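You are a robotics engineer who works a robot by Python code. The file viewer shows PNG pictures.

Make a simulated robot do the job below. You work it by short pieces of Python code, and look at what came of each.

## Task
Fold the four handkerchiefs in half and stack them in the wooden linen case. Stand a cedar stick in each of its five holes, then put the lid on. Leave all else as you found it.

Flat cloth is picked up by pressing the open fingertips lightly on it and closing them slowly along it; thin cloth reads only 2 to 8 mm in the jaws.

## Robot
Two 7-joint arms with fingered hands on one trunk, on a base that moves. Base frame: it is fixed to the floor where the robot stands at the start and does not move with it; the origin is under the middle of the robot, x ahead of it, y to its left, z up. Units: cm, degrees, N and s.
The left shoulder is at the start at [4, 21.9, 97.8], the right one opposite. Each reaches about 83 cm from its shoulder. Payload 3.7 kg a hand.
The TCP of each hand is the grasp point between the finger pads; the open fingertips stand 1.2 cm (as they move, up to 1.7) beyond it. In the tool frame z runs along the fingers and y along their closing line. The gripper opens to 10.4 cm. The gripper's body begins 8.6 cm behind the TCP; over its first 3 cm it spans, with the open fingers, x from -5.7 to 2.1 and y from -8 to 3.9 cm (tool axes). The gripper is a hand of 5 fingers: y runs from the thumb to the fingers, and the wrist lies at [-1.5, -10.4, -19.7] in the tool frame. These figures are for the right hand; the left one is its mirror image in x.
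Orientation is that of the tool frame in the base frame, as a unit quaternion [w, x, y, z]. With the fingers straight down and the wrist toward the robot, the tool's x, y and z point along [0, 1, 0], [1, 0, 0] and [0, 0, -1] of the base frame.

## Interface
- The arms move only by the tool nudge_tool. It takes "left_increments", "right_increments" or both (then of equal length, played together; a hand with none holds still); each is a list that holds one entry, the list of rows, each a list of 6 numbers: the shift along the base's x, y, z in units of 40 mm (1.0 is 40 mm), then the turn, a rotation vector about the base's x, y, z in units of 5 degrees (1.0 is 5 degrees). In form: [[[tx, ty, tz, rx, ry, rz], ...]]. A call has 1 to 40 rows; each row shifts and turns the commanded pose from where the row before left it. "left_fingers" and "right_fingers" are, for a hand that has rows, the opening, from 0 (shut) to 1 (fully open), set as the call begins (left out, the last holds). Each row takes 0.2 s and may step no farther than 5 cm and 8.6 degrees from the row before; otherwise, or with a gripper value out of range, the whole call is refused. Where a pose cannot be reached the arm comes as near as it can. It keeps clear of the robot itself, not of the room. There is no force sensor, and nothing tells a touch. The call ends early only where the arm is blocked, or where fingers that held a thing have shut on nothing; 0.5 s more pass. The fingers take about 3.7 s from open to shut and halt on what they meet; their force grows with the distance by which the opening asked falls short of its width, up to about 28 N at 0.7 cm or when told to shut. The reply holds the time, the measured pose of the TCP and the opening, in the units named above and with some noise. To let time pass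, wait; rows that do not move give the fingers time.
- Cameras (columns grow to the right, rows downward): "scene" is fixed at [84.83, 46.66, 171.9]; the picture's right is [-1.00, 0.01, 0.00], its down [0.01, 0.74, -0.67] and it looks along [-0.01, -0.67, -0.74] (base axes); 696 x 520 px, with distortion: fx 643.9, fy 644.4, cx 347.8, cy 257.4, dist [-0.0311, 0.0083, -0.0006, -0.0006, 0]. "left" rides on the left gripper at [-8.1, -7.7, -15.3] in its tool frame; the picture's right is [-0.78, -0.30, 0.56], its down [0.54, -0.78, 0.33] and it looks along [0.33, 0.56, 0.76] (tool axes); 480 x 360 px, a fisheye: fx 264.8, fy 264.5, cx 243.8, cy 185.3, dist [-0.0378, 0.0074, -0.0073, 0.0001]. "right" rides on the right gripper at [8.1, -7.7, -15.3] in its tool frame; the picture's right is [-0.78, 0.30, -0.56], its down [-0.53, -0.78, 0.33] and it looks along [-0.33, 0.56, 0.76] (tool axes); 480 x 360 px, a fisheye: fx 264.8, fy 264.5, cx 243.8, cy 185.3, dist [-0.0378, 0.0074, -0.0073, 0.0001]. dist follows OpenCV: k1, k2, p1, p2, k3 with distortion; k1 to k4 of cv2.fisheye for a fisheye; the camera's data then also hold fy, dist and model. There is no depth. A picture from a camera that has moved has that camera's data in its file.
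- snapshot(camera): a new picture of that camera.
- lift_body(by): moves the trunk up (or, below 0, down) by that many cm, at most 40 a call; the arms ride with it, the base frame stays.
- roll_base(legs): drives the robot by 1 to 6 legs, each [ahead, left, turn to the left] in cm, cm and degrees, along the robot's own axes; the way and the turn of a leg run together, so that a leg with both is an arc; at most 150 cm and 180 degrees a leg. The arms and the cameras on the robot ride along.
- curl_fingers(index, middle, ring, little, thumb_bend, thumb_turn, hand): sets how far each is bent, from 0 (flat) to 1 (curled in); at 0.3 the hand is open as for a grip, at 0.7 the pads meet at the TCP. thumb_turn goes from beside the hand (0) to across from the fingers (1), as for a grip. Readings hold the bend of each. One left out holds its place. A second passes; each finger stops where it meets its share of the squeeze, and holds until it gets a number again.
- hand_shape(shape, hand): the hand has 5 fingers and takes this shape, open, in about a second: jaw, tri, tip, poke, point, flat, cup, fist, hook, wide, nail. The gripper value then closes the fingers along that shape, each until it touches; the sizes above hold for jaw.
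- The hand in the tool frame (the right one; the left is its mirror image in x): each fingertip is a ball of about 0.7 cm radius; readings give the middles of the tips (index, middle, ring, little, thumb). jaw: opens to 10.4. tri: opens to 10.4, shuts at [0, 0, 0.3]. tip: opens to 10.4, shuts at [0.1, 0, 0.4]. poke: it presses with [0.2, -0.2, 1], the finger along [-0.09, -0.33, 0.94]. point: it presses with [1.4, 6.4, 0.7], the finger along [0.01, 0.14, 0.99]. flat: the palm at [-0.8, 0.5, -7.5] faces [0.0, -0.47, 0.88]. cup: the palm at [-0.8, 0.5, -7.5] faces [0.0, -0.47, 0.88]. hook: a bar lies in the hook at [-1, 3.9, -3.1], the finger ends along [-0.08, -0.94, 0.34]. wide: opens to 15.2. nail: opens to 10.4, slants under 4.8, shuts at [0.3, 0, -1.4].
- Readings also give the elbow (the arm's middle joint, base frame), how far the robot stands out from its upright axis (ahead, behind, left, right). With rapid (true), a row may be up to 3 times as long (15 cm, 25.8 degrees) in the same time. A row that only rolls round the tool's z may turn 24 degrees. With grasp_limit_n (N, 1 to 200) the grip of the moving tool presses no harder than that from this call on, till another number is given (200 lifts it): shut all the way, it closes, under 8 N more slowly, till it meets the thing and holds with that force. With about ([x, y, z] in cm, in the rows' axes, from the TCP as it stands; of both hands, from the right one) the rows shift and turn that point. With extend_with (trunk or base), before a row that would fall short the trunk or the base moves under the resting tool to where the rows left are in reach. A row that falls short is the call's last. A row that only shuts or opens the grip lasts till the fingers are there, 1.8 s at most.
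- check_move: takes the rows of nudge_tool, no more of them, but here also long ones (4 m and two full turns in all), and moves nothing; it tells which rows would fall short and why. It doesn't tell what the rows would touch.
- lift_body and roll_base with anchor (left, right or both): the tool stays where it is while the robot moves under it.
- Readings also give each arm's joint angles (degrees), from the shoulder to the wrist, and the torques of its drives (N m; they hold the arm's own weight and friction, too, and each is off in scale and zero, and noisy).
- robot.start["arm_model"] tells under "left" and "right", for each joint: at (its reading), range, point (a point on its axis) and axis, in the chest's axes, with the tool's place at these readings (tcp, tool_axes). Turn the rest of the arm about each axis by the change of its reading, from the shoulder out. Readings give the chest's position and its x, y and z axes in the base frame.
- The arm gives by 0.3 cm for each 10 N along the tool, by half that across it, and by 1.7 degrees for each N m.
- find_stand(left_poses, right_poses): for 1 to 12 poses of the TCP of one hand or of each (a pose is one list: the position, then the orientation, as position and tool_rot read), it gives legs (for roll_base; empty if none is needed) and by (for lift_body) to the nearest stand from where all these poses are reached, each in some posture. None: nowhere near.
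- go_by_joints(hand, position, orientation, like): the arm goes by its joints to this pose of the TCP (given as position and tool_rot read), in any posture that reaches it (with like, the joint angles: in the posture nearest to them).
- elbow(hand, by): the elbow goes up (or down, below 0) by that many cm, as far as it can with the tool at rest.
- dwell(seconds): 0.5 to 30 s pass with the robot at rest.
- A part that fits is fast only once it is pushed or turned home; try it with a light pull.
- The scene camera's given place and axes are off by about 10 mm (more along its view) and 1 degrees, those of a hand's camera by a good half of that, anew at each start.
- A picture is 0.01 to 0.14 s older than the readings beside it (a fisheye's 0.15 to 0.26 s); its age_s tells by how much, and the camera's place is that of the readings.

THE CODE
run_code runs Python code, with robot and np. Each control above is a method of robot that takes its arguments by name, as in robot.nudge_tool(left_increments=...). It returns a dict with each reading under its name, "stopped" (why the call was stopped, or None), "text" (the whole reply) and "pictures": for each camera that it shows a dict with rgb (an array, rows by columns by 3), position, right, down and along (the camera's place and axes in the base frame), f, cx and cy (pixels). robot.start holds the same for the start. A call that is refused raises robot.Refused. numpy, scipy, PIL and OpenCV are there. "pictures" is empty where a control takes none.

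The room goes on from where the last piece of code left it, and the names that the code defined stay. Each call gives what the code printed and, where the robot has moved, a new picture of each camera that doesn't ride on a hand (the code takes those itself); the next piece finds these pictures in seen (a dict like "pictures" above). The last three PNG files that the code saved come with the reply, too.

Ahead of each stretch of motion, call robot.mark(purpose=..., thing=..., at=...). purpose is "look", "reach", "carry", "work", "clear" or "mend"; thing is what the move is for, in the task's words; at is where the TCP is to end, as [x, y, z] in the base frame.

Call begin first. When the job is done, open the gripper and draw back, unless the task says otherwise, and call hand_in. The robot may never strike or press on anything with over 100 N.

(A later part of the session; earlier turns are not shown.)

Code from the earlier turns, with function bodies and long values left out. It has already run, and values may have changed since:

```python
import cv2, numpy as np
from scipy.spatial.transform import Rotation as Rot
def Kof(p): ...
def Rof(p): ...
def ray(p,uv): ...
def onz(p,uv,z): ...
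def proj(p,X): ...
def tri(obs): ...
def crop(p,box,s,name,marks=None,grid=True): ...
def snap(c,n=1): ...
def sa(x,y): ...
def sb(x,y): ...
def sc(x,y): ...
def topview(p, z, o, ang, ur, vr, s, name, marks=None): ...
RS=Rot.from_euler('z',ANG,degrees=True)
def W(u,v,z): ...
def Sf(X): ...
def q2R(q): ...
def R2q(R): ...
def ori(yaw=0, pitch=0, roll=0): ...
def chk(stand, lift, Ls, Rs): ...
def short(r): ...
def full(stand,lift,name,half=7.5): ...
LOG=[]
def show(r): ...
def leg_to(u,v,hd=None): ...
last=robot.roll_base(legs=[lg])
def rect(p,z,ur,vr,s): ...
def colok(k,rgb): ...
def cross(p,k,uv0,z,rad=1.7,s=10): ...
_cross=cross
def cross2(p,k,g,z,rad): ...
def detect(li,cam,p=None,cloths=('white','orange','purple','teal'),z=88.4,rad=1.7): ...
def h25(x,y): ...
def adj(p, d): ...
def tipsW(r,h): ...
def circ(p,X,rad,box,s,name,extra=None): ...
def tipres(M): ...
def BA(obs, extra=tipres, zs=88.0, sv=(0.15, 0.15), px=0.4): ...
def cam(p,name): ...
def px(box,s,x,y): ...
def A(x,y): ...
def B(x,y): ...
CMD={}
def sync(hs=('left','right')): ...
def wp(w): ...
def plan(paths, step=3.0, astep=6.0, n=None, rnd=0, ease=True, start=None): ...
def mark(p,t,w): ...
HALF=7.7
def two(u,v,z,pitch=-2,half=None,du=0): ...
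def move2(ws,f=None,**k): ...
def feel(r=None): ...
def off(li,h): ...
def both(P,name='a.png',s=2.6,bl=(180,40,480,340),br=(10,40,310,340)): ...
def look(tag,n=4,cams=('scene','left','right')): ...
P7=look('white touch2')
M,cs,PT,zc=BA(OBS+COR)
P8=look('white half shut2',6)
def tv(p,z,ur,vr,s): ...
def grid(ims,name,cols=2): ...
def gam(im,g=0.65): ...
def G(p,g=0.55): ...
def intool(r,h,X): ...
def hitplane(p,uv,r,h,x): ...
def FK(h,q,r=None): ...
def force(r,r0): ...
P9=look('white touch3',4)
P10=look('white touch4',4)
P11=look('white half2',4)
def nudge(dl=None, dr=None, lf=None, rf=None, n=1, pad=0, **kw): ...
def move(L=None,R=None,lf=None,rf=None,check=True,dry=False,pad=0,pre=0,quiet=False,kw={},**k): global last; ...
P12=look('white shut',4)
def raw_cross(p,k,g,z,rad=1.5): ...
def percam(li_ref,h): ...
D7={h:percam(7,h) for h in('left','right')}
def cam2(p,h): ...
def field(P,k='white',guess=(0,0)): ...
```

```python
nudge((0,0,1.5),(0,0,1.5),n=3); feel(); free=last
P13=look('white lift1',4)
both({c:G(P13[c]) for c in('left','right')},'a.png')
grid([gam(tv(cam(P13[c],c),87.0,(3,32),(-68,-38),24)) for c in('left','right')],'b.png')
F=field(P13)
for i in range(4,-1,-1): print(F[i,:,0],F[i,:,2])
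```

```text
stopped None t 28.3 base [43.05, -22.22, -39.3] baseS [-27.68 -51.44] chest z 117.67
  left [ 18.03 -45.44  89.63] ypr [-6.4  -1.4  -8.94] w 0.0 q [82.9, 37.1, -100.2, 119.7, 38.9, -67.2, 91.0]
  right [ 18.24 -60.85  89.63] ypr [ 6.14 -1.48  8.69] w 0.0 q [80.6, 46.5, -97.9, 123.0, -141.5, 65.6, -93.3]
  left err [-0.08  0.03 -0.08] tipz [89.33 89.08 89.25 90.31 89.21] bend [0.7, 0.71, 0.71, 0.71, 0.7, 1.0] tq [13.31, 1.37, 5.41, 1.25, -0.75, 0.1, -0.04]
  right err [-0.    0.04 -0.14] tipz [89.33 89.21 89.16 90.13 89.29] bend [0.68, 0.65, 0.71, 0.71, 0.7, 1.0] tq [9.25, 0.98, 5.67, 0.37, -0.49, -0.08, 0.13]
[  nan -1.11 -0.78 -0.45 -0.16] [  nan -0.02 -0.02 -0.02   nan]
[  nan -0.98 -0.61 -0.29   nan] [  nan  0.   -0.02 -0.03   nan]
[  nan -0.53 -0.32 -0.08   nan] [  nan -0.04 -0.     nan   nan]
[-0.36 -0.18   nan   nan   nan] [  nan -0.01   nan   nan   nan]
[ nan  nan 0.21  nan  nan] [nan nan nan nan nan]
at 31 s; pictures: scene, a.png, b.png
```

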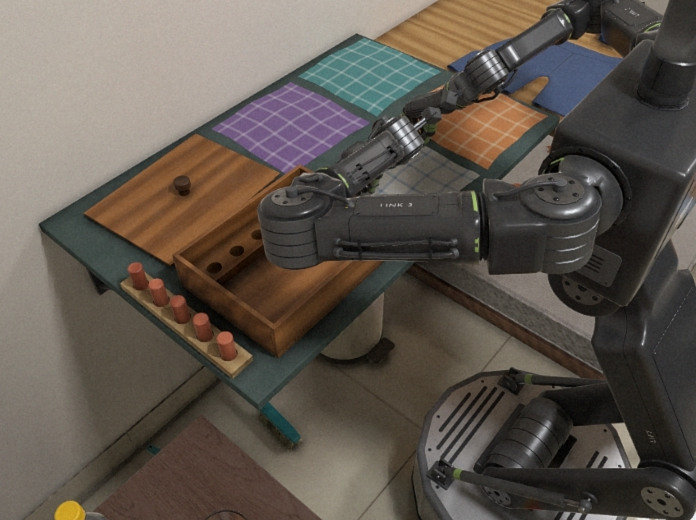

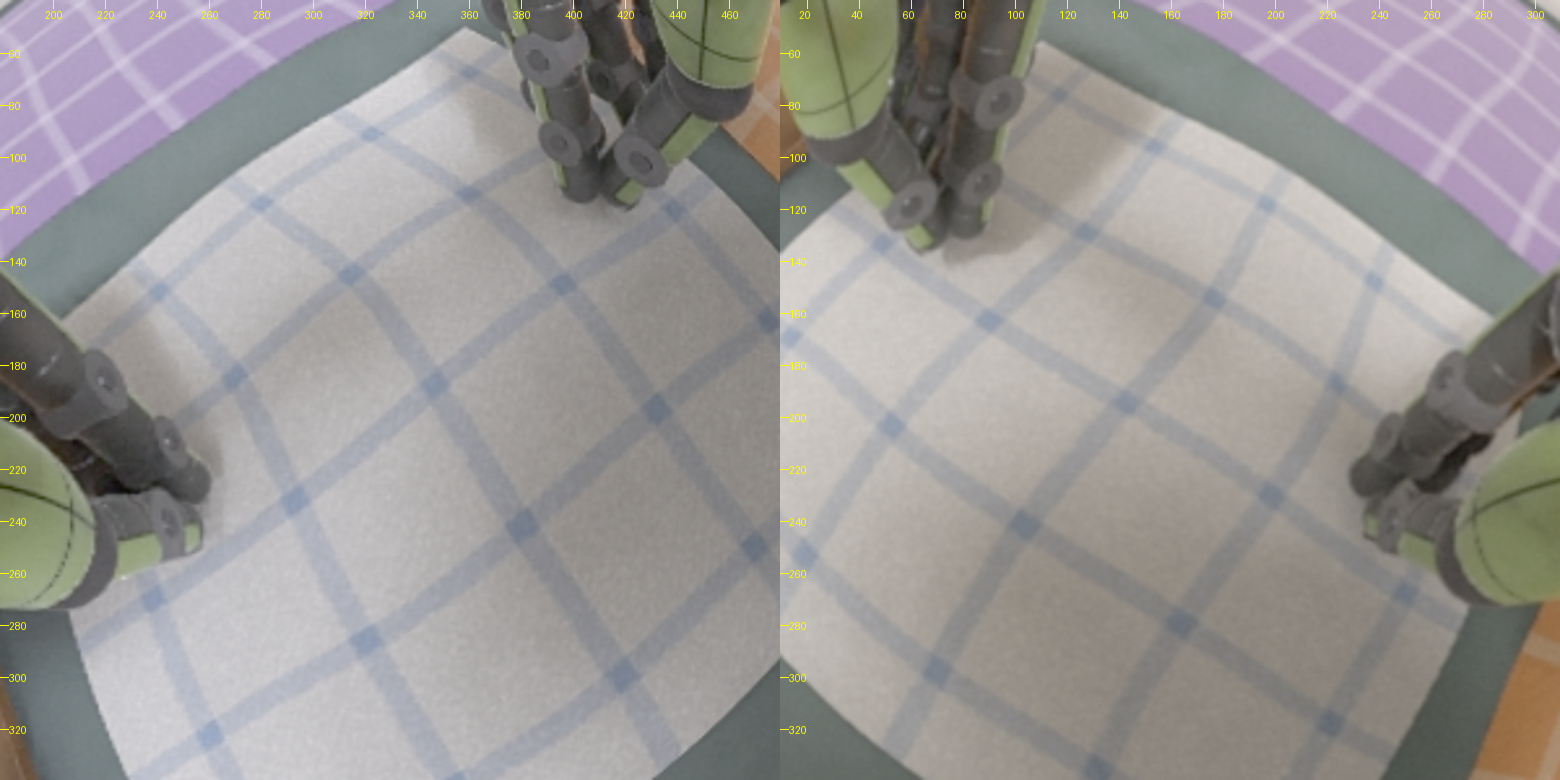

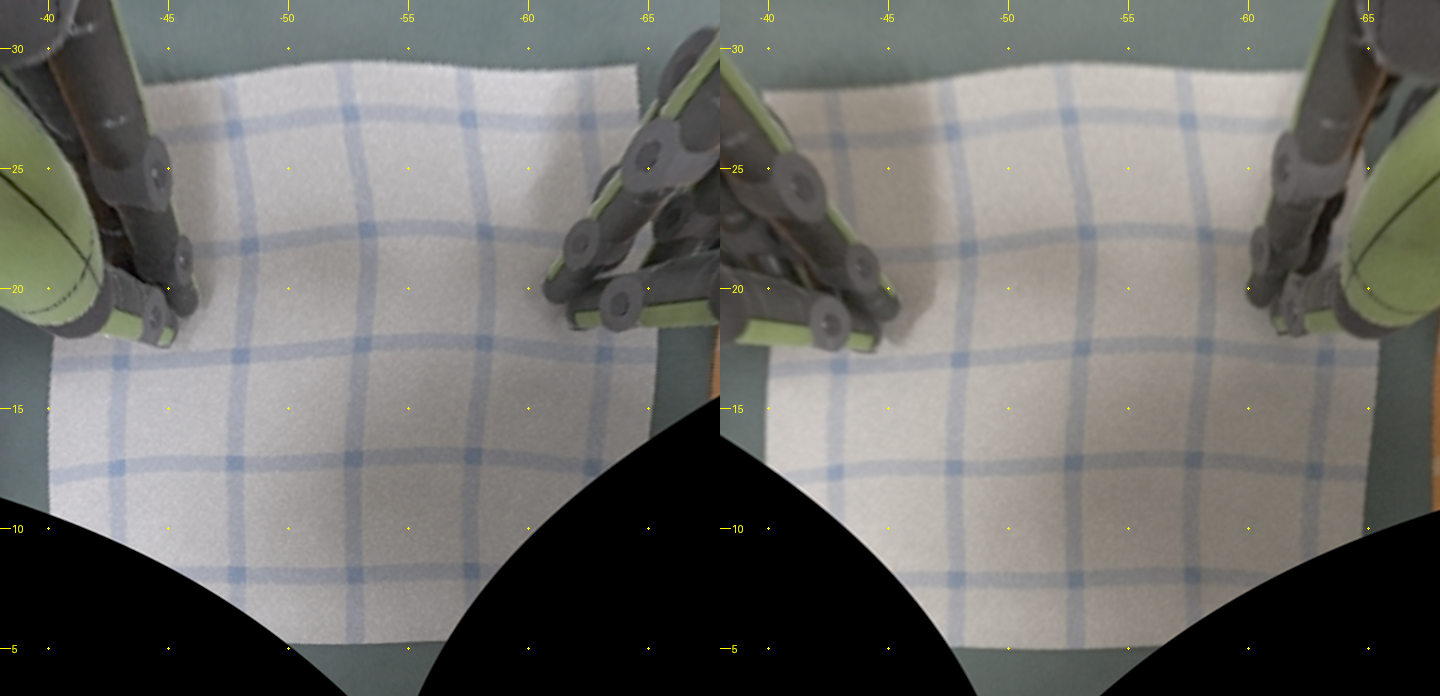

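```python
mark('mend','white handkerchief',(17.4,-45.4,88.2))
def two(u,v,z,pitch=-2,half=None,du=0,dz=0.06):
    h=HALF if half is None else half
    return (u+du,v+h,z,-6,pitch,-9),(u-du,v-h,z+dz,6,pitch,9)
move2([(17.35,-53.1,89.3,-0.7,None,-0.15)],f=0.78,n=3,pad=1,kw={'grasp_limit_n':200}); free=last; feel()
move2([(17.35,-53.1,88.15,-0.7,None,-0.15)],n=4,pad=1); feel(); force(last,free)
def fld(P,k='white',guess=(0,0),h='left'):
    # displacement of the crossings from one camera each, cloth taken as flat
    out=np.full((5,5,2),np.nan)
    for i in range(5):
        for j in range(5):
            g=Sf(PT[(k,i,j)]);gs=guess[i,j] if np.ndim(guess)==3 else guess
            rs=[raw_cross(cam2(P[h],h),k,g[:2]+np.nan_to_num(gs),zc) for h in('left','right')];rs=[r[1] for r in rs if r]
            if rs: out[i,j]=np.mean(rs,0)-g[:2]
    return out
def colok(k,rgb):
    r,g,b=np.moveaxis(rgb.astype(float),-1,0)
    if k=='white': return (rgb.max(-1)>62)&(rgb.max(-1)-rgb.min(-1)<55)&(g<np.maximum(r,b)+6)
    if k=='orange': return (r>g+15)&(r>70)
    if k=='purple': return (b>g+5)&(r>g)&(b>50)
    return (g>r+5)&(g>50)&(b>r)
Pa=look('w4 touch',4); Fa=fld(Pa); print(Fa[::-1,:,0])
nudge((0,0,0),(0,0,0),lf=0.6,rf=0.6); feel()
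Pb=look('w4 step1',4); Fb=fld(Pb,guess=Fa); print((Fb-Fa)[::-1,:,0])
grid([gam(tv(cam2(P[c],c),87.0,(3,32),(-68,-38),24)) for P in(Pa,Pb) for c in('left','right')],'b.png')
```

```text
stopped None t 32.4 base [43.05, -22.22, -39.3] baseS [-27.68 -51.44] chest z 117.67
  left [ 17.18 -45.38  89.24] ypr [-5.88 -0.74 -8.94] w 8.21 q [82.2, 37.2, -100.3, 120.9, 38.5, -68.4, 92.2]
  right [ 17.47 -60.77  89.17] ypr [ 5.86 -0.49  9.07] w 8.02 q [80.0, 46.5, -98.0, 123.7, -141.5, 66.1, -92.2]
  left err [-0.02  0.02 -0.06] tipz [88.96 88.68 88.83 90.08 88.92] bend [0.39, 0.39, 0.39, 0.39, 0.38, 0.98] tq [13.66, 0.76, 5.31, 1.5, -0.69, 0.09, -0.07]
  right err [-0.03  0.03 -0.19] tipz [88.93 88.69 88.66 89.92 88.84] bend [0.39, 0.39, 0.39, 0.4, 0.39, 0.99] tq [8.99, 1.12, 5.75, 0.76, -0.45, -0.05, 0.05]
stopped None t 33.6 base [43.05, -22.22, -39.3] baseS [-27.68 -51.44] chest z 117.68
  left [ 17.2  -45.4   88.26] ypr [-5.97 -0.89 -8.88] w 8.17 q [80.8, 37.0, -100.7, 120.1, 36.7, -67.7, 92.4]
  right [ 17.5  -60.78  88.39] ypr [ 5.66 -0.99  9.06] w 8.02 q [78.7, 46.4, -98.4, 123.2, -143.6, 65.5, -91.6]
  left err [-0.   -0.    0.11] tipz [87.99 87.9  87.87 89.16 87.93] bend [0.39, 0.39, 0.39, 0.39, 0.38, 0.98] tq [11.94, 0.76, 4.49, 1.27, -0.54, -0.01, 0.01]
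  right err [-0.    0.02  0.18] tipz [88.19 87.95 87.92 89.19 88.02] bend [0.39, 0.39, 0.39, 0.4, 0.39, 0.99] tq [6.57, 0.26, 3.49, -0.58, -0.05, 0.07, 0.15]
left dtq [-1.72  0.   -0.82 -0.23  0.15 -0.1   0.08] F 3.1 at y -4.7
right dtq [-2.42 -0.86 -2.26 -1.34  0.4   0.12  0.1 ] F 5.2 at y -1.3
[[  nan -1.09 -0.77 -0.44   nan]
 [  nan -0.94 -0.6  -0.27   nan]
 [-0.89 -0.53 -0.31 -0.05  0.2 ]
 [  nan -0.14  0.01  0.2    nan]
 [  nan   nan  0.25   nan   nan]]
stopped None t 35.7 base [43.05, -22.22, -39.3] baseS [-27.68 -51.44] chest z 117.67
  left [ 17.32 -45.4   88.34] ypr [-5.95 -1.19 -8.75] w 6.35 q [80.8, 37.0, -100.7, 120.2, 36.4, -67.8, 92.5]
  right [ 17.73 -60.77  88.42] ypr [ 5.63 -1.35  9.  ] w 3.69 q [78.7, 46.3, -98.4, 123.1, -143.9, 65.4, -91.7]
  left err [ 0.12 -0.    0.19] tipz [88.04 87.92 87.95 89.01 88.  ] bend [0.46, 0.46, 0.46, 0.45, 0.45, 1.0] tq [11.09, 1.13, 3.58, 1.86, 0.04, -0.03, -0.05]
  right err [0.23 0.03 0.21] tipz [88.21 87.93 87.98 89.   88.05] bend [0.6, 0.5, 0.6, 0.61, 0.57, 1.0] tq [5.96, 0.28, 3.1, 0.94, 0.46, 0.17, 0.09]
[[  nan -0.69 -0.78 -0.9    nan]
 [  nan -0.66 -0.73   nan   nan]
 [-0.57 -0.31  0.23   nan   nan]
 [  nan -0.13  0.77   nan   nan]
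 [  nan   nan  0.59   nan   nan]]
at 36 s; pictures: scene, b.png
```

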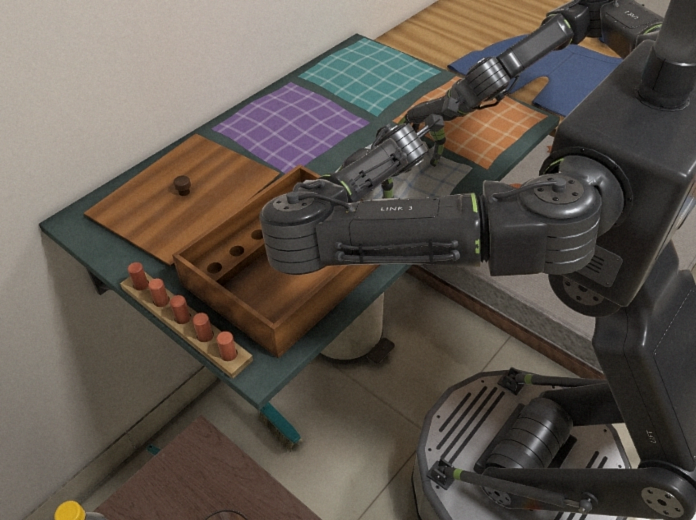

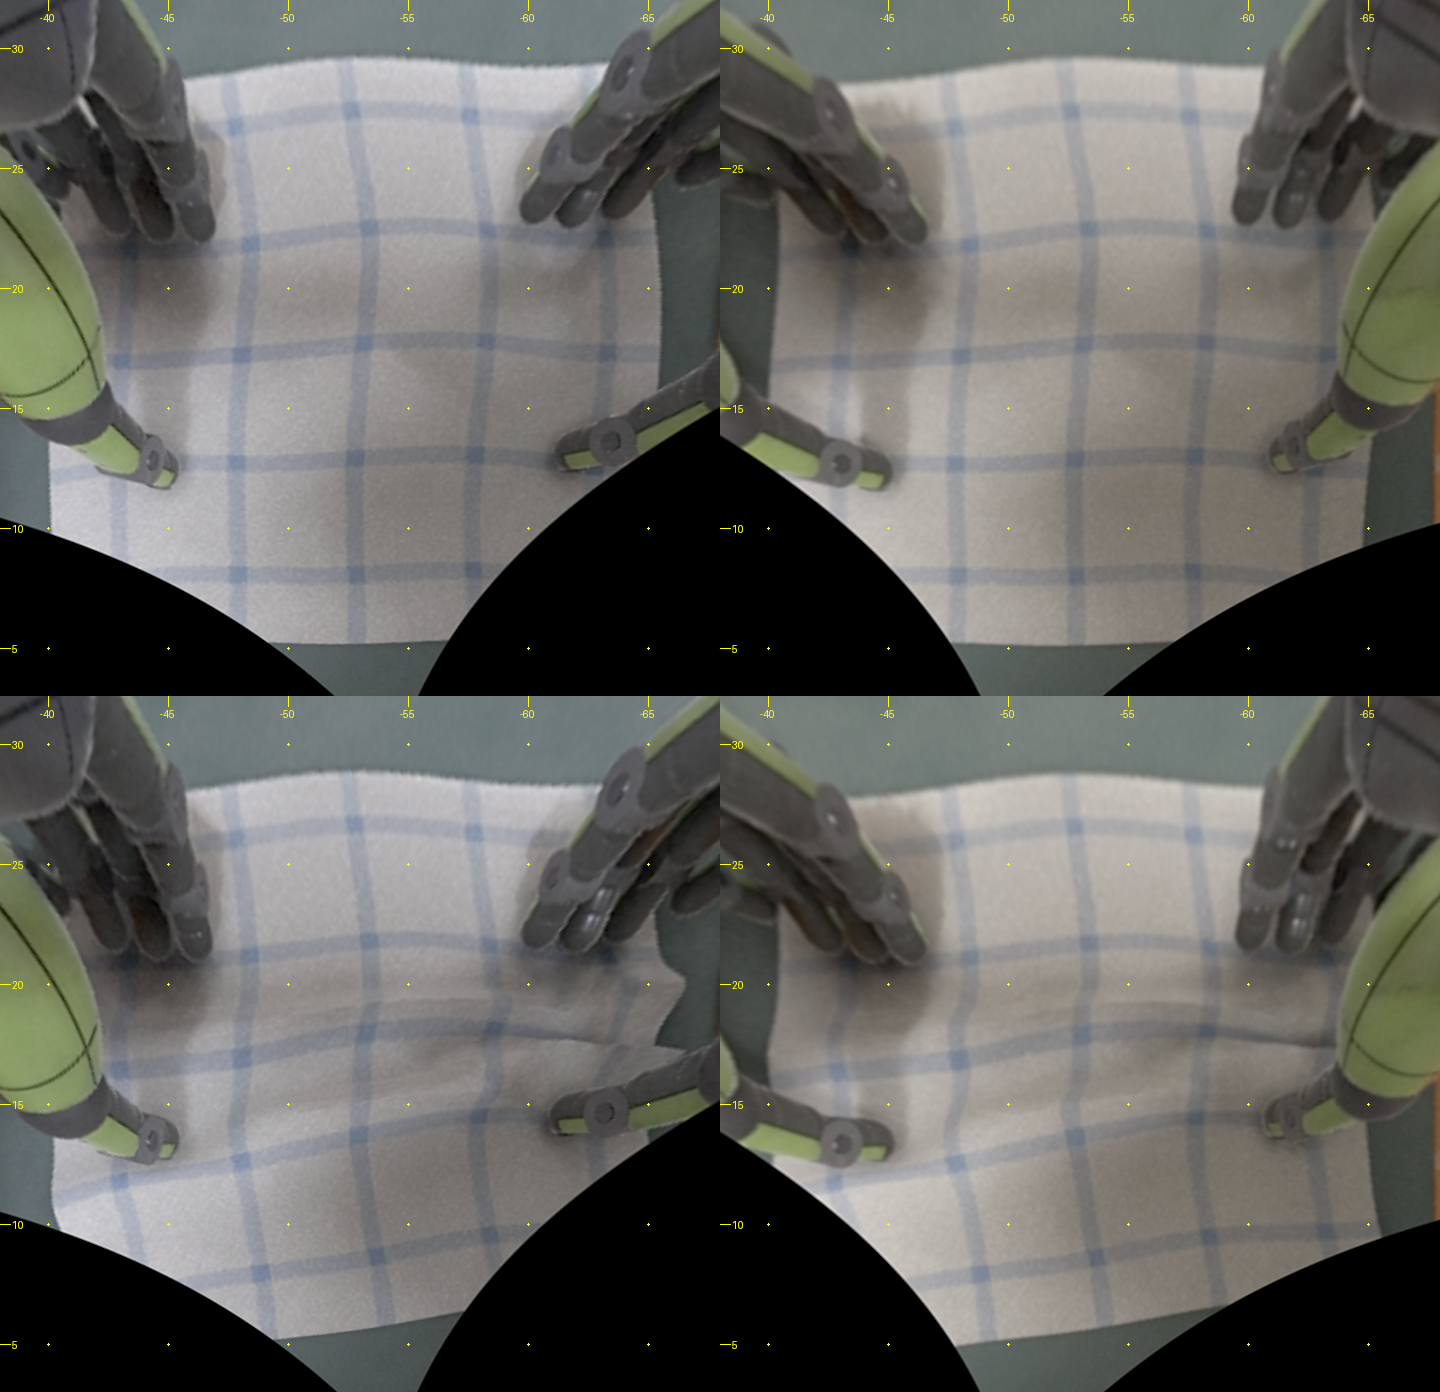

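```python
mark('work','fold the white handkerchief',(17.2,-45.4,88.2))
move(L=[(17.1,-45.4,88.17,-6,-2.6,-9)],n=2,quiet=True); feel()
nudge((0,0,0),None,lf=0.42); feel()
Pc=look('w4 step2',4)
both({c:G(Pc[c]) for c in('left','right')},'a.png')
grid([gam(tv(cam2(Pc[c],c),87.0,(3,32),(-68,-38),24)) for c in('left','right')],'b.png')
```

```text
left err [-0.    0.01  0.19] tipz [88.15 88.03 88.05 89.11 87.99] bend [0.46, 0.46, 0.46, 0.45, 0.47, 1.0] tq [11.48, 0.68, 4.04, 1.43, -0.21, 0.1, -0.13]
  right err [-0.09  0.04  0.16] tipz [88.1  88.   88.06 88.88 88.  ] bend [0.46, 0.47, 0.46, 0.46, 0.47, 0.99] tq [7.54, 0.81, 4.02, -1.17, -0.46, 0.14, 0.13]
stopped None t 38.7 base [43.05, -22.22, -39.3] baseS [-27.68 -51.44] chest z 117.67
  left [ 16.97 -45.41  88.32] ypr [-5.96 -2.39 -8.86] w 4.52 q [80.2, 37.3, -100.8, 121.1, 34.2, -68.1, 93.4]
  right [ 17.38 -60.75  88.4 ] ypr [ 5.56 -0.98  9.07] w 6.19 q [78.7, 46.3, -98.4, 123.2, -143.6, 65.6, -91.5]
  left err [-0.13 -0.01  0.15] tipz [88.11 87.87 87.97 88.94 87.92] bend [0.53, 0.53, 0.53, 0.53, 0.53, 1.0] tq [12.43, 1.36, 4.32, 0.9, -0.78, -0.17, -0.09]
  right err [-0.12  0.05  0.19] tipz [88.13 87.83 88.09 88.91 88.03] bend [0.46, 0.46, 0.46, 0.46, 0.47, 0.99] tq [7.12, 0.74, 4.04, -1.68, -0.38, 0.09, 0.1]
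at 39 s; pictures: scene, a.png, b.png
```

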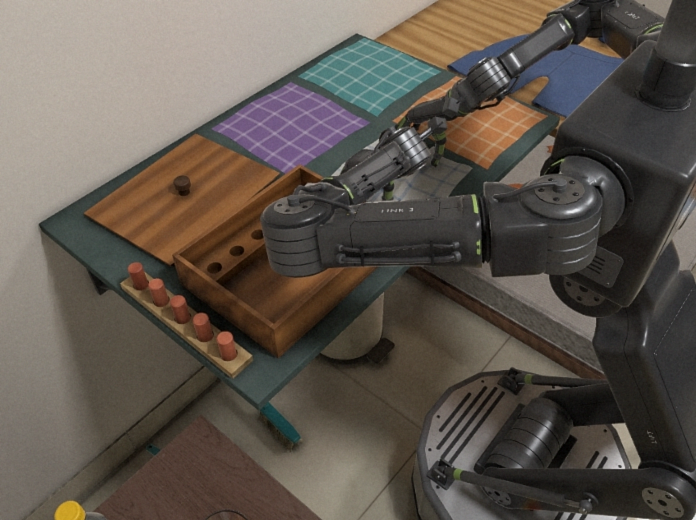

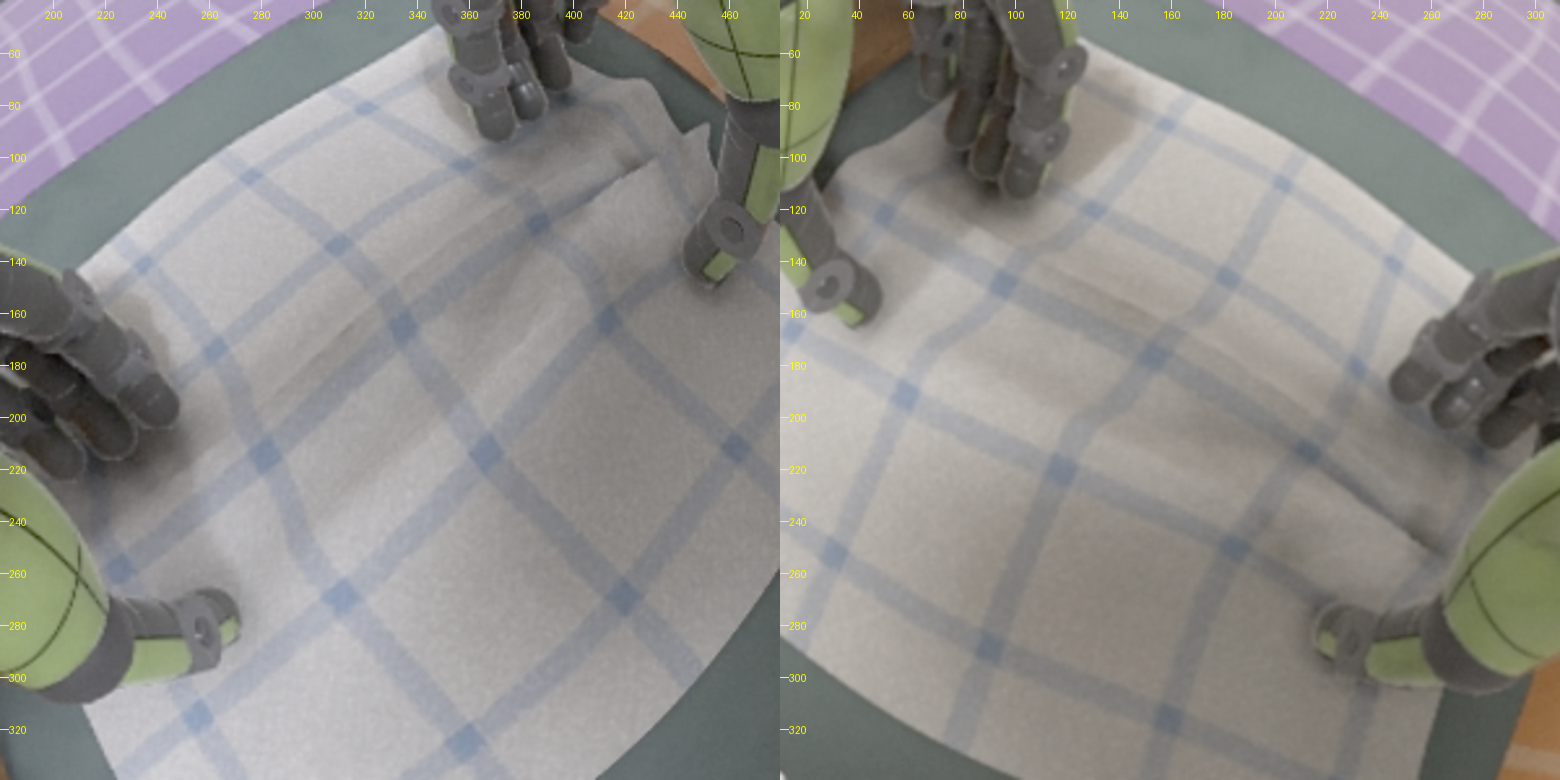

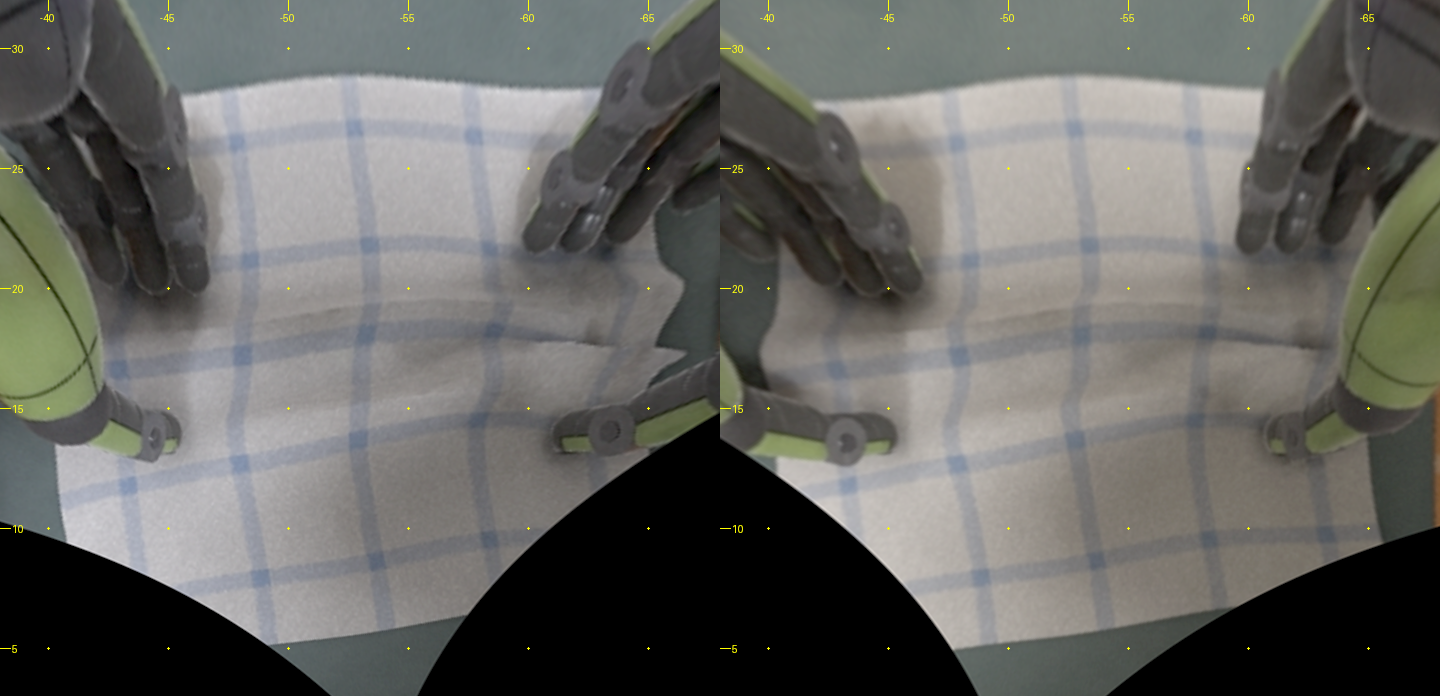

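```python
nudge(None,(0,0,0),rf=0.0,pad=2); feel()
Pd=look('w4 step3',4)
print(last['right_fingertips'])
both({c:G(Pd[c]) for c in('left','right')},'a.png')
grid([gam(tv(cam2(Pd[c],c),87.0,(3,32),(-68,-38),24)) for c in('left','right')],'b.png')
both({c:G(Pd[c]) for c in('left','right')},'c.png',s=6,bl=(360,40,480,170),br=(190,170,310,300))
```

```text
stopped None t 42.2 base [43.06, -22.22, -39.3] baseS [-27.68 -51.43] chest z 117.66
  left [ 17.2  -45.44  88.33] ypr [-5.94 -2.6  -8.95] w 4.33 q [80.2, 37.3, -100.8, 121.2, 33.9, -68.3, 93.7]
  right [ 17.57 -60.8   88.21] ypr [ 5.79 -0.69  8.96] w 0.68 q [78.7, 46.2, -98.5, 122.9, -143.4, 65.5, -91.9]
  left err [ 0.1  -0.04  0.16] tipz [88.13 87.89 87.99 88.95 87.88] bend [0.53, 0.53, 0.53, 0.53, 0.53, 1.0] tq [11.57, 1.92, 3.56, 1.87, -0.01, -0.16, -0.21]
  right err [ 0.07  0.   -0.  ] tipz [88.23 87.93 87.89 88.72 88.58] bend [0.73, 0.64, 0.7, 0.7, 0.72, 1.0] tq [7.25, 1.35, 4.51, 0.44, -0.18, -0.06, 0.18]
[[0.53, -0.6, 0.06], [-0.95, 1.71, 0.15], [-2.72, 0.7, -0.1], [-4.36, 0.79, -1.19], [-0.43, 0.61, -0.44]]
at 43 s; pictures: scene, a.png, b.png, c.png
```

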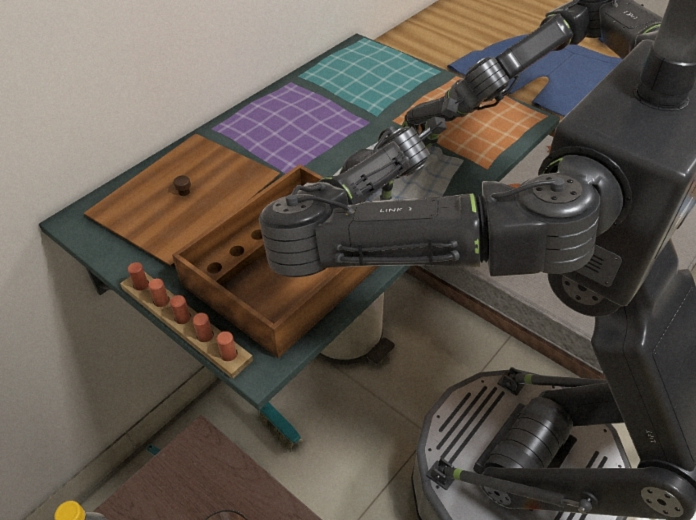

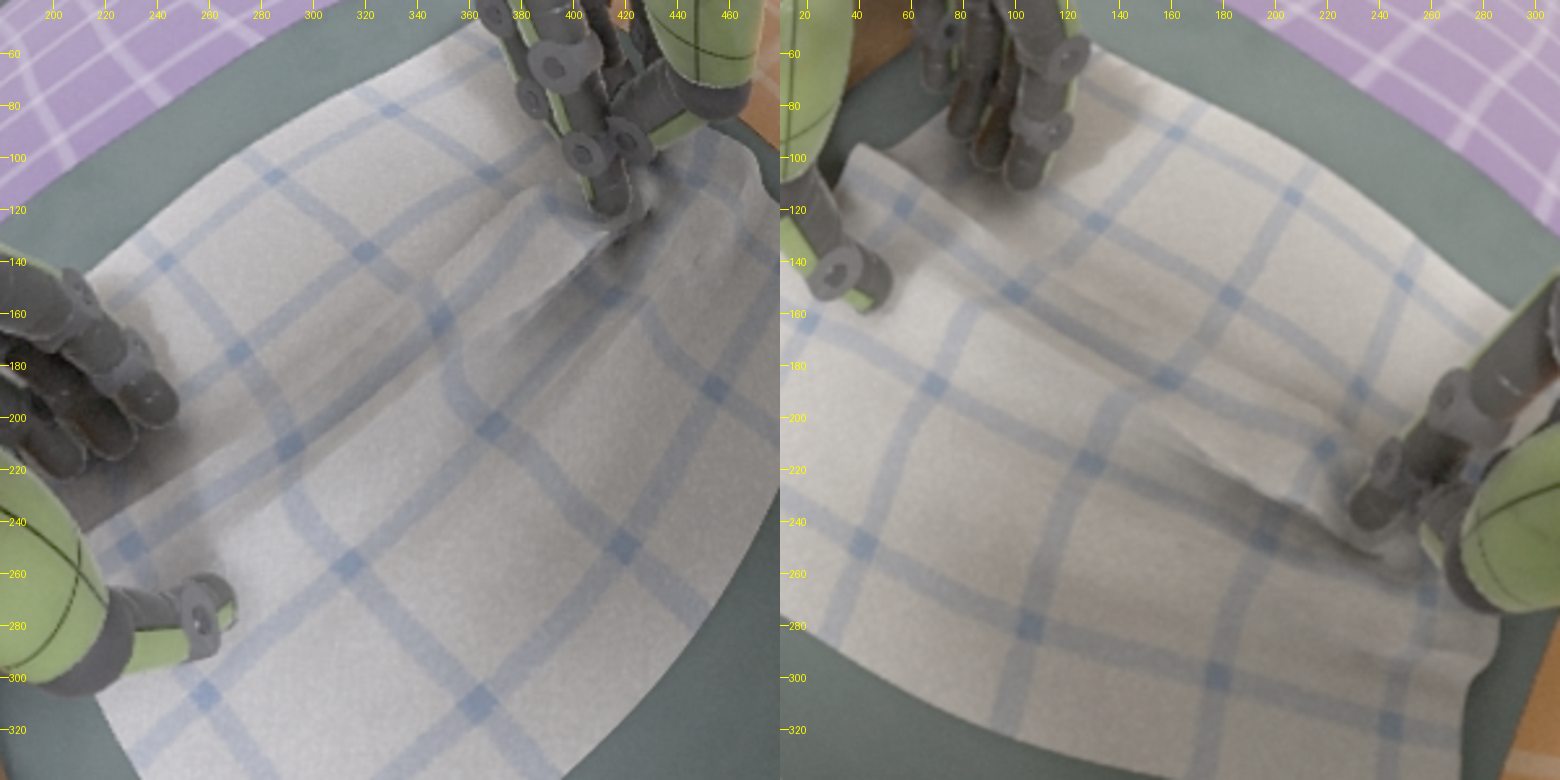

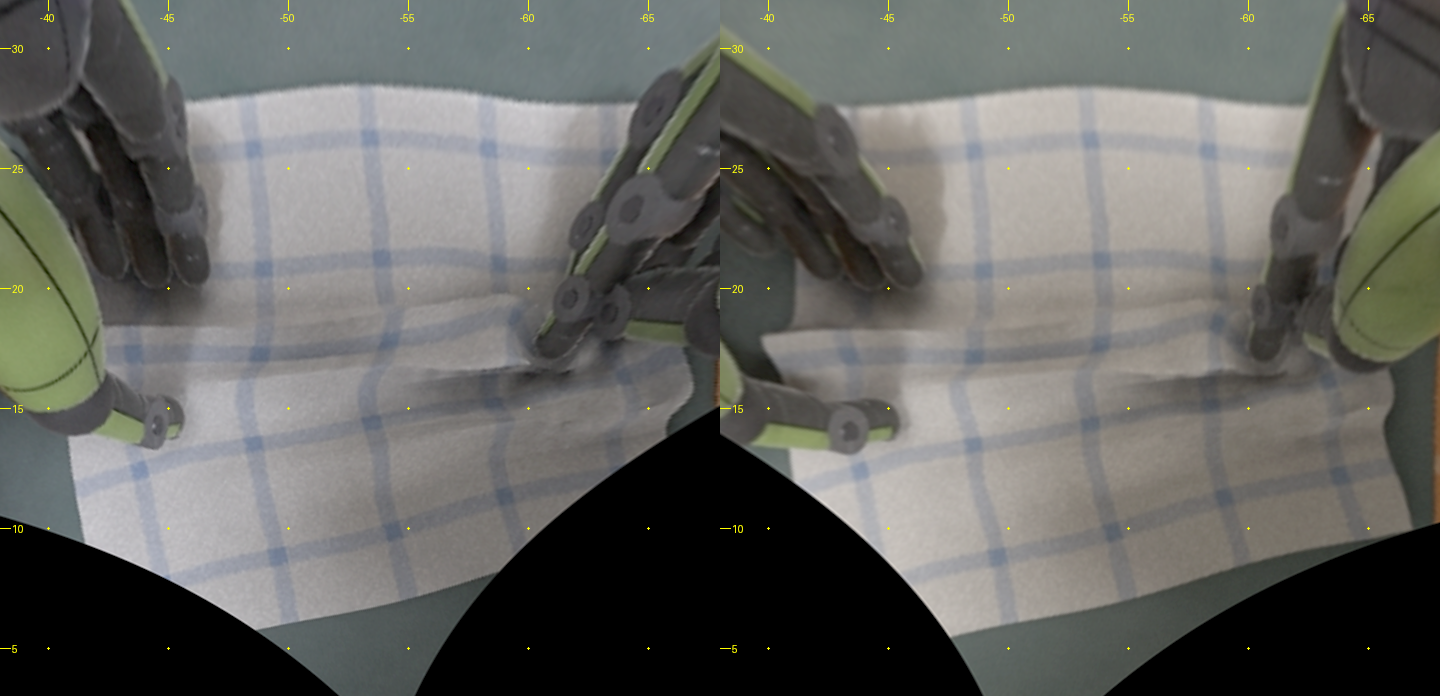

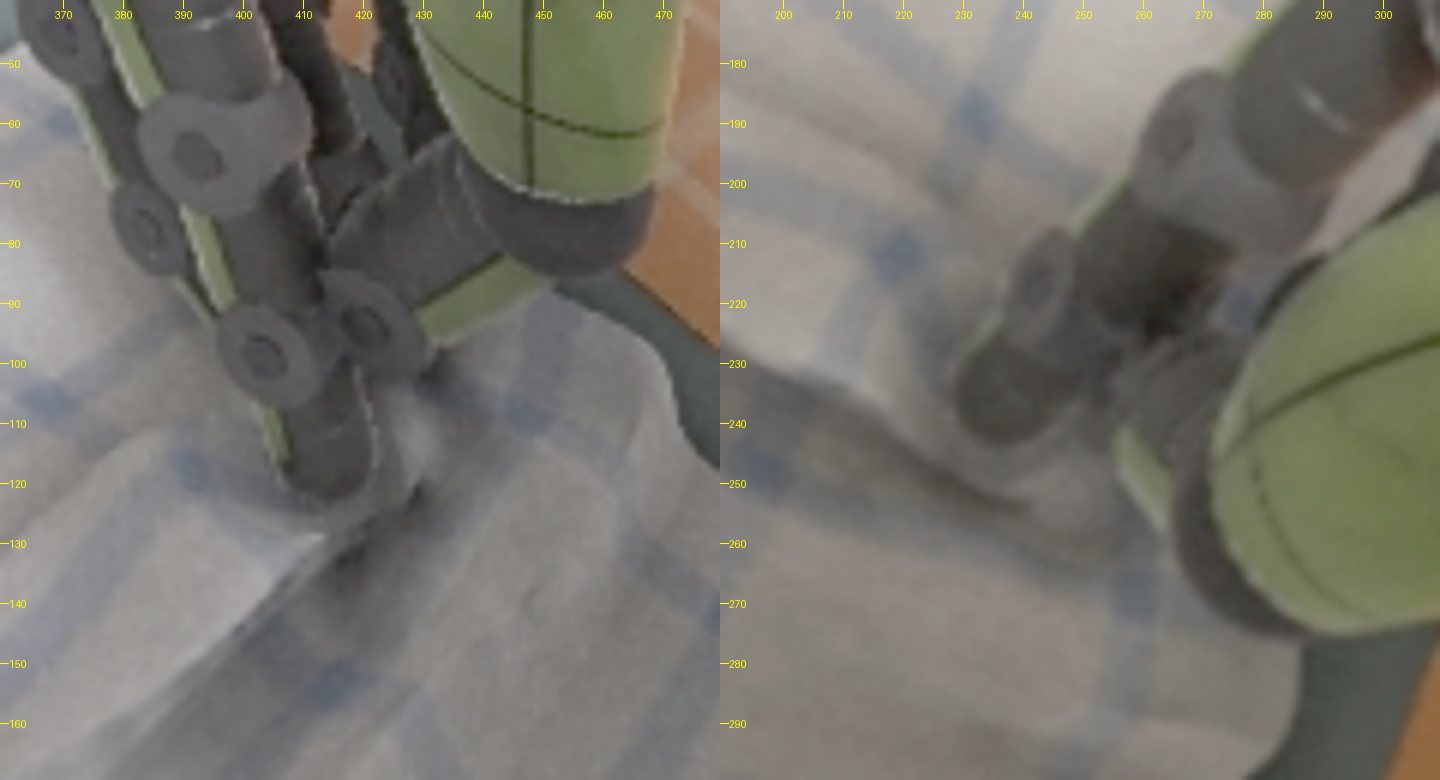

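```python
move(L=[(17.1,-45.4,88.17,-6,-2.2,-9)],n=1,pad=2,lf=0.0); feel()
print(last['left_fingertips'],last['right_fingertips'])
Pe=look('w4 step4',4)
both({c:G(Pe[c]) for c in('left','right')},'a.png')
grid([gam(tv(cam2(Pe[c],c),87.0,(3,32),(-68,-38),24)) for c in('left','right')],'b.png')
both({c:G(Pe[c]) for c in('left','right')},'c.png',s=6,bl=(190,170,310,300),br=(10,50,130,180))
```

```text
stopped None t 43.9 base [43.05, -22.21, -39.3] baseS [-27.69 -51.43] chest z 117.68
  left [ 17.1  -45.42  88.32] ypr [-5.96 -2.35 -8.97] w 2.43 q [80.2, 37.4, -100.8, 121.1, 34.3, -68.1, 93.4]
  right [ 17.49 -60.76  88.15] ypr [ 5.8  -0.59  9.01] w 0.53 q [78.6, 46.2, -98.5, 122.8, -143.2, 65.3, -91.9]
  left err [-0.   -0.02  0.15] tipz [88.07 87.86 87.95 88.92 88.01] bend [0.62, 0.64, 0.64, 0.64, 0.57, 1.0] tq [11.38, 1.34, 3.85, 1.26, -0.4, -0.17, -0.04]
  right err [-0.01  0.04 -0.06] tipz [88.13 87.97 87.84 88.74 88.55] bend [0.73, 0.65, 0.71, 0.71, 0.72, 1.0] tq [8.04, 0.22, 4.66, 0.39, -0.08, 0.12, 0.16]
[[-0.58, 1.68, 0.41], [1.17, 1.52, 0.34], [2.71, 1.45, 0.01], [4.25, 1.68, -1.21], [-0.12, -2.58, 0.23]] [[0.55, -0.65, 0.1], [-1.07, 1.58, 0.03], [-2.72, 0.47, -0.11], [-4.28, 0.54, -1.27], [-0.39, 0.62, -0.46]]
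at 47 s; pictures: scene, a.png, b.png, c.png
```

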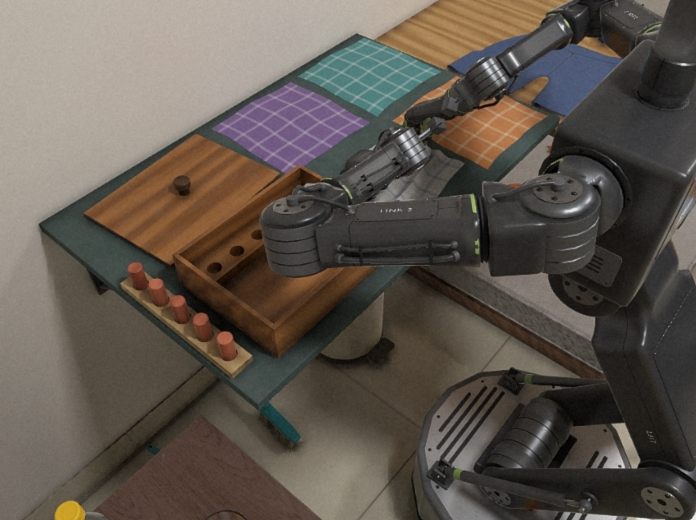

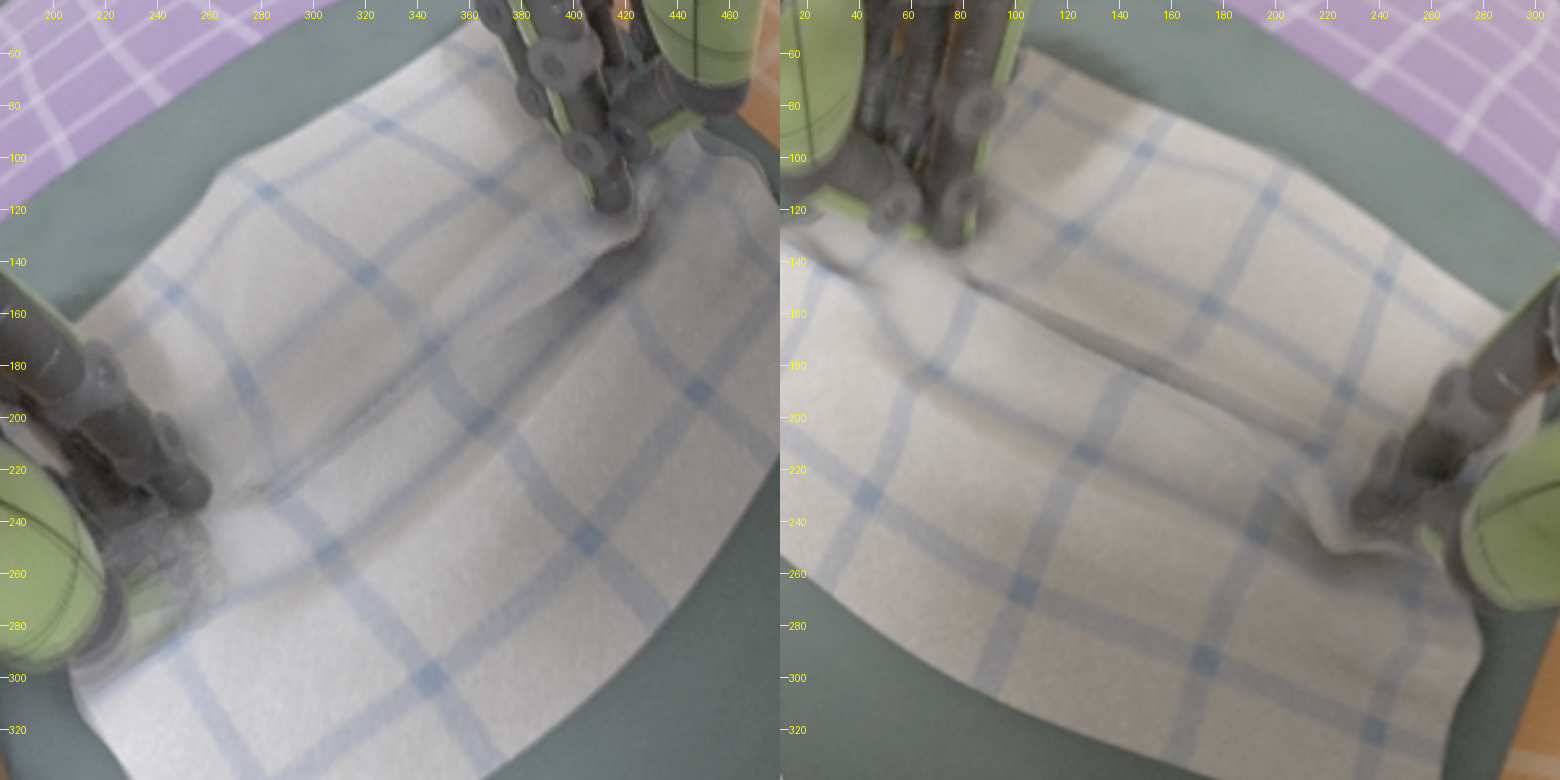

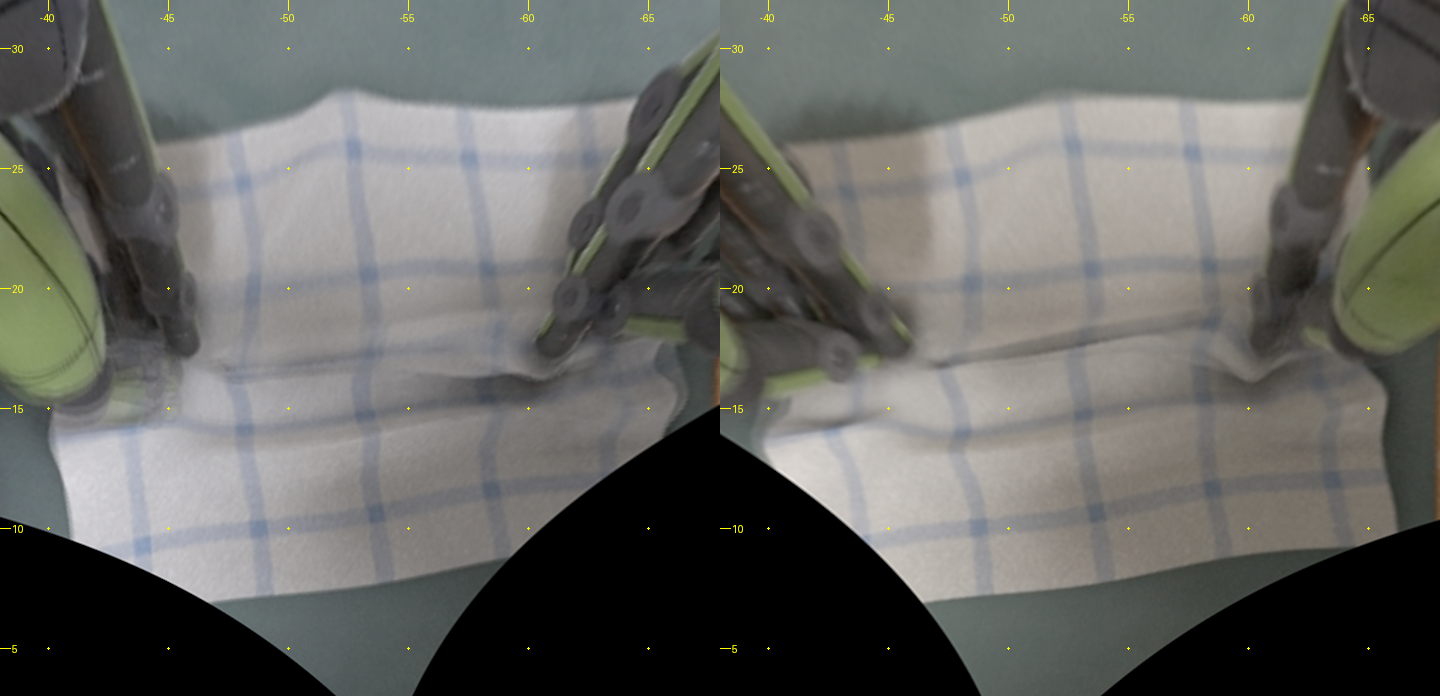

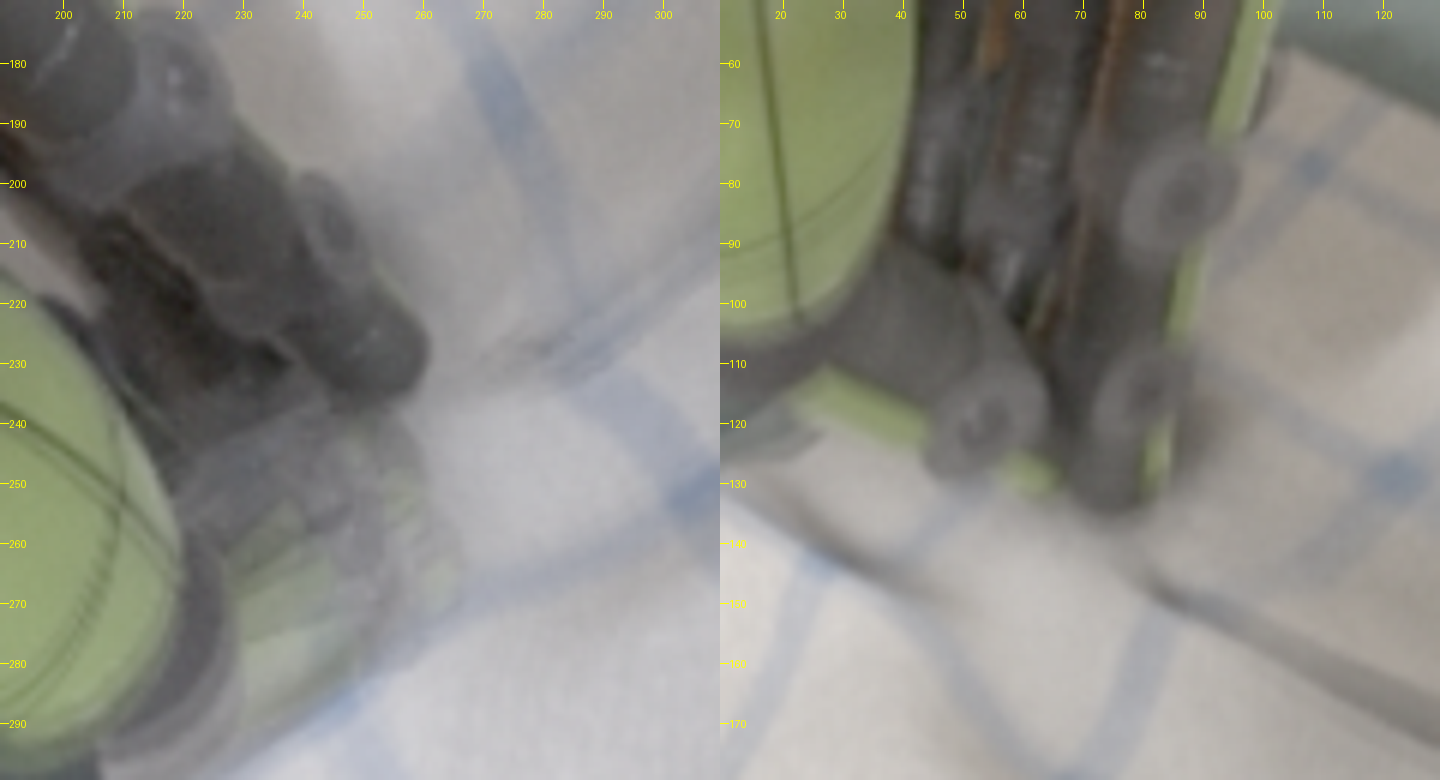

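```python
Pe=look('w4 step4b',2)
both({c:G(Pe[c]) for c in('left','right')},'c.png')
nudge((0,0,2.0),(0,0,2.0),n=4); feel()
print(last['left_fingertips'],last['right_fingertips'])
Pf=look('w4 lift',2)
both({c:G(Pf[c]) for c in('left','right')},'a.png')
```

```text
stopped stopped in row 2 (right hand): the held thing left the tool; the commanded pose is now the measured one t 51.3 base [43.05, -22.22, -39.3] baseS [-27.68 -51.44] chest z 117.66
  left [ 17.03 -45.41  88.73] ypr [-5.96 -2.35 -8.97] w 0.0 q [80.6, 37.5, -100.4, 121.8, 34.7, -68.7, 93.4]
  right [ 17.46 -60.77  88.71] ypr [ 5.86 -0.44  8.97] w 0.0 q [79.3, 46.5, -98.2, 123.4, -142.3, 65.8, -92.1]
  left err [0. 0. 0.] tipz [88.47 88.28 88.22 89.25 88.83] bend [0.71, 0.72, 0.72, 0.72, 0.69, 1.0] tq [13.65, 1.74, 5.6, 1.9, -0.69, -0.09, -0.02]
  right err [0. 0. 0.] tipz [88.65 88.16 88.3  89.2  88.81] bend [0.72, 0.64, 0.72, 0.72, 0.7, 1.0] tq [9.58, 0.12, 5.78, 0.37, -0.33, 0.03, 0.1]
[[-0.62, 0.01, 0.36], [1.03, 0.05, 0.3], [2.91, 0.0, 0.06], [4.29, 0.17, -1.2], [0.05, -0.25, -0.12]] [[0.56, -0.2, 0.15], [-1.14, 1.47, 0.39], [-2.82, -0.02, -0.03], [-4.34, 0.26, -1.18], [-0.43, 0.86, -0.16]]
at 53 s; pictures: scene, c.png, a.png
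```

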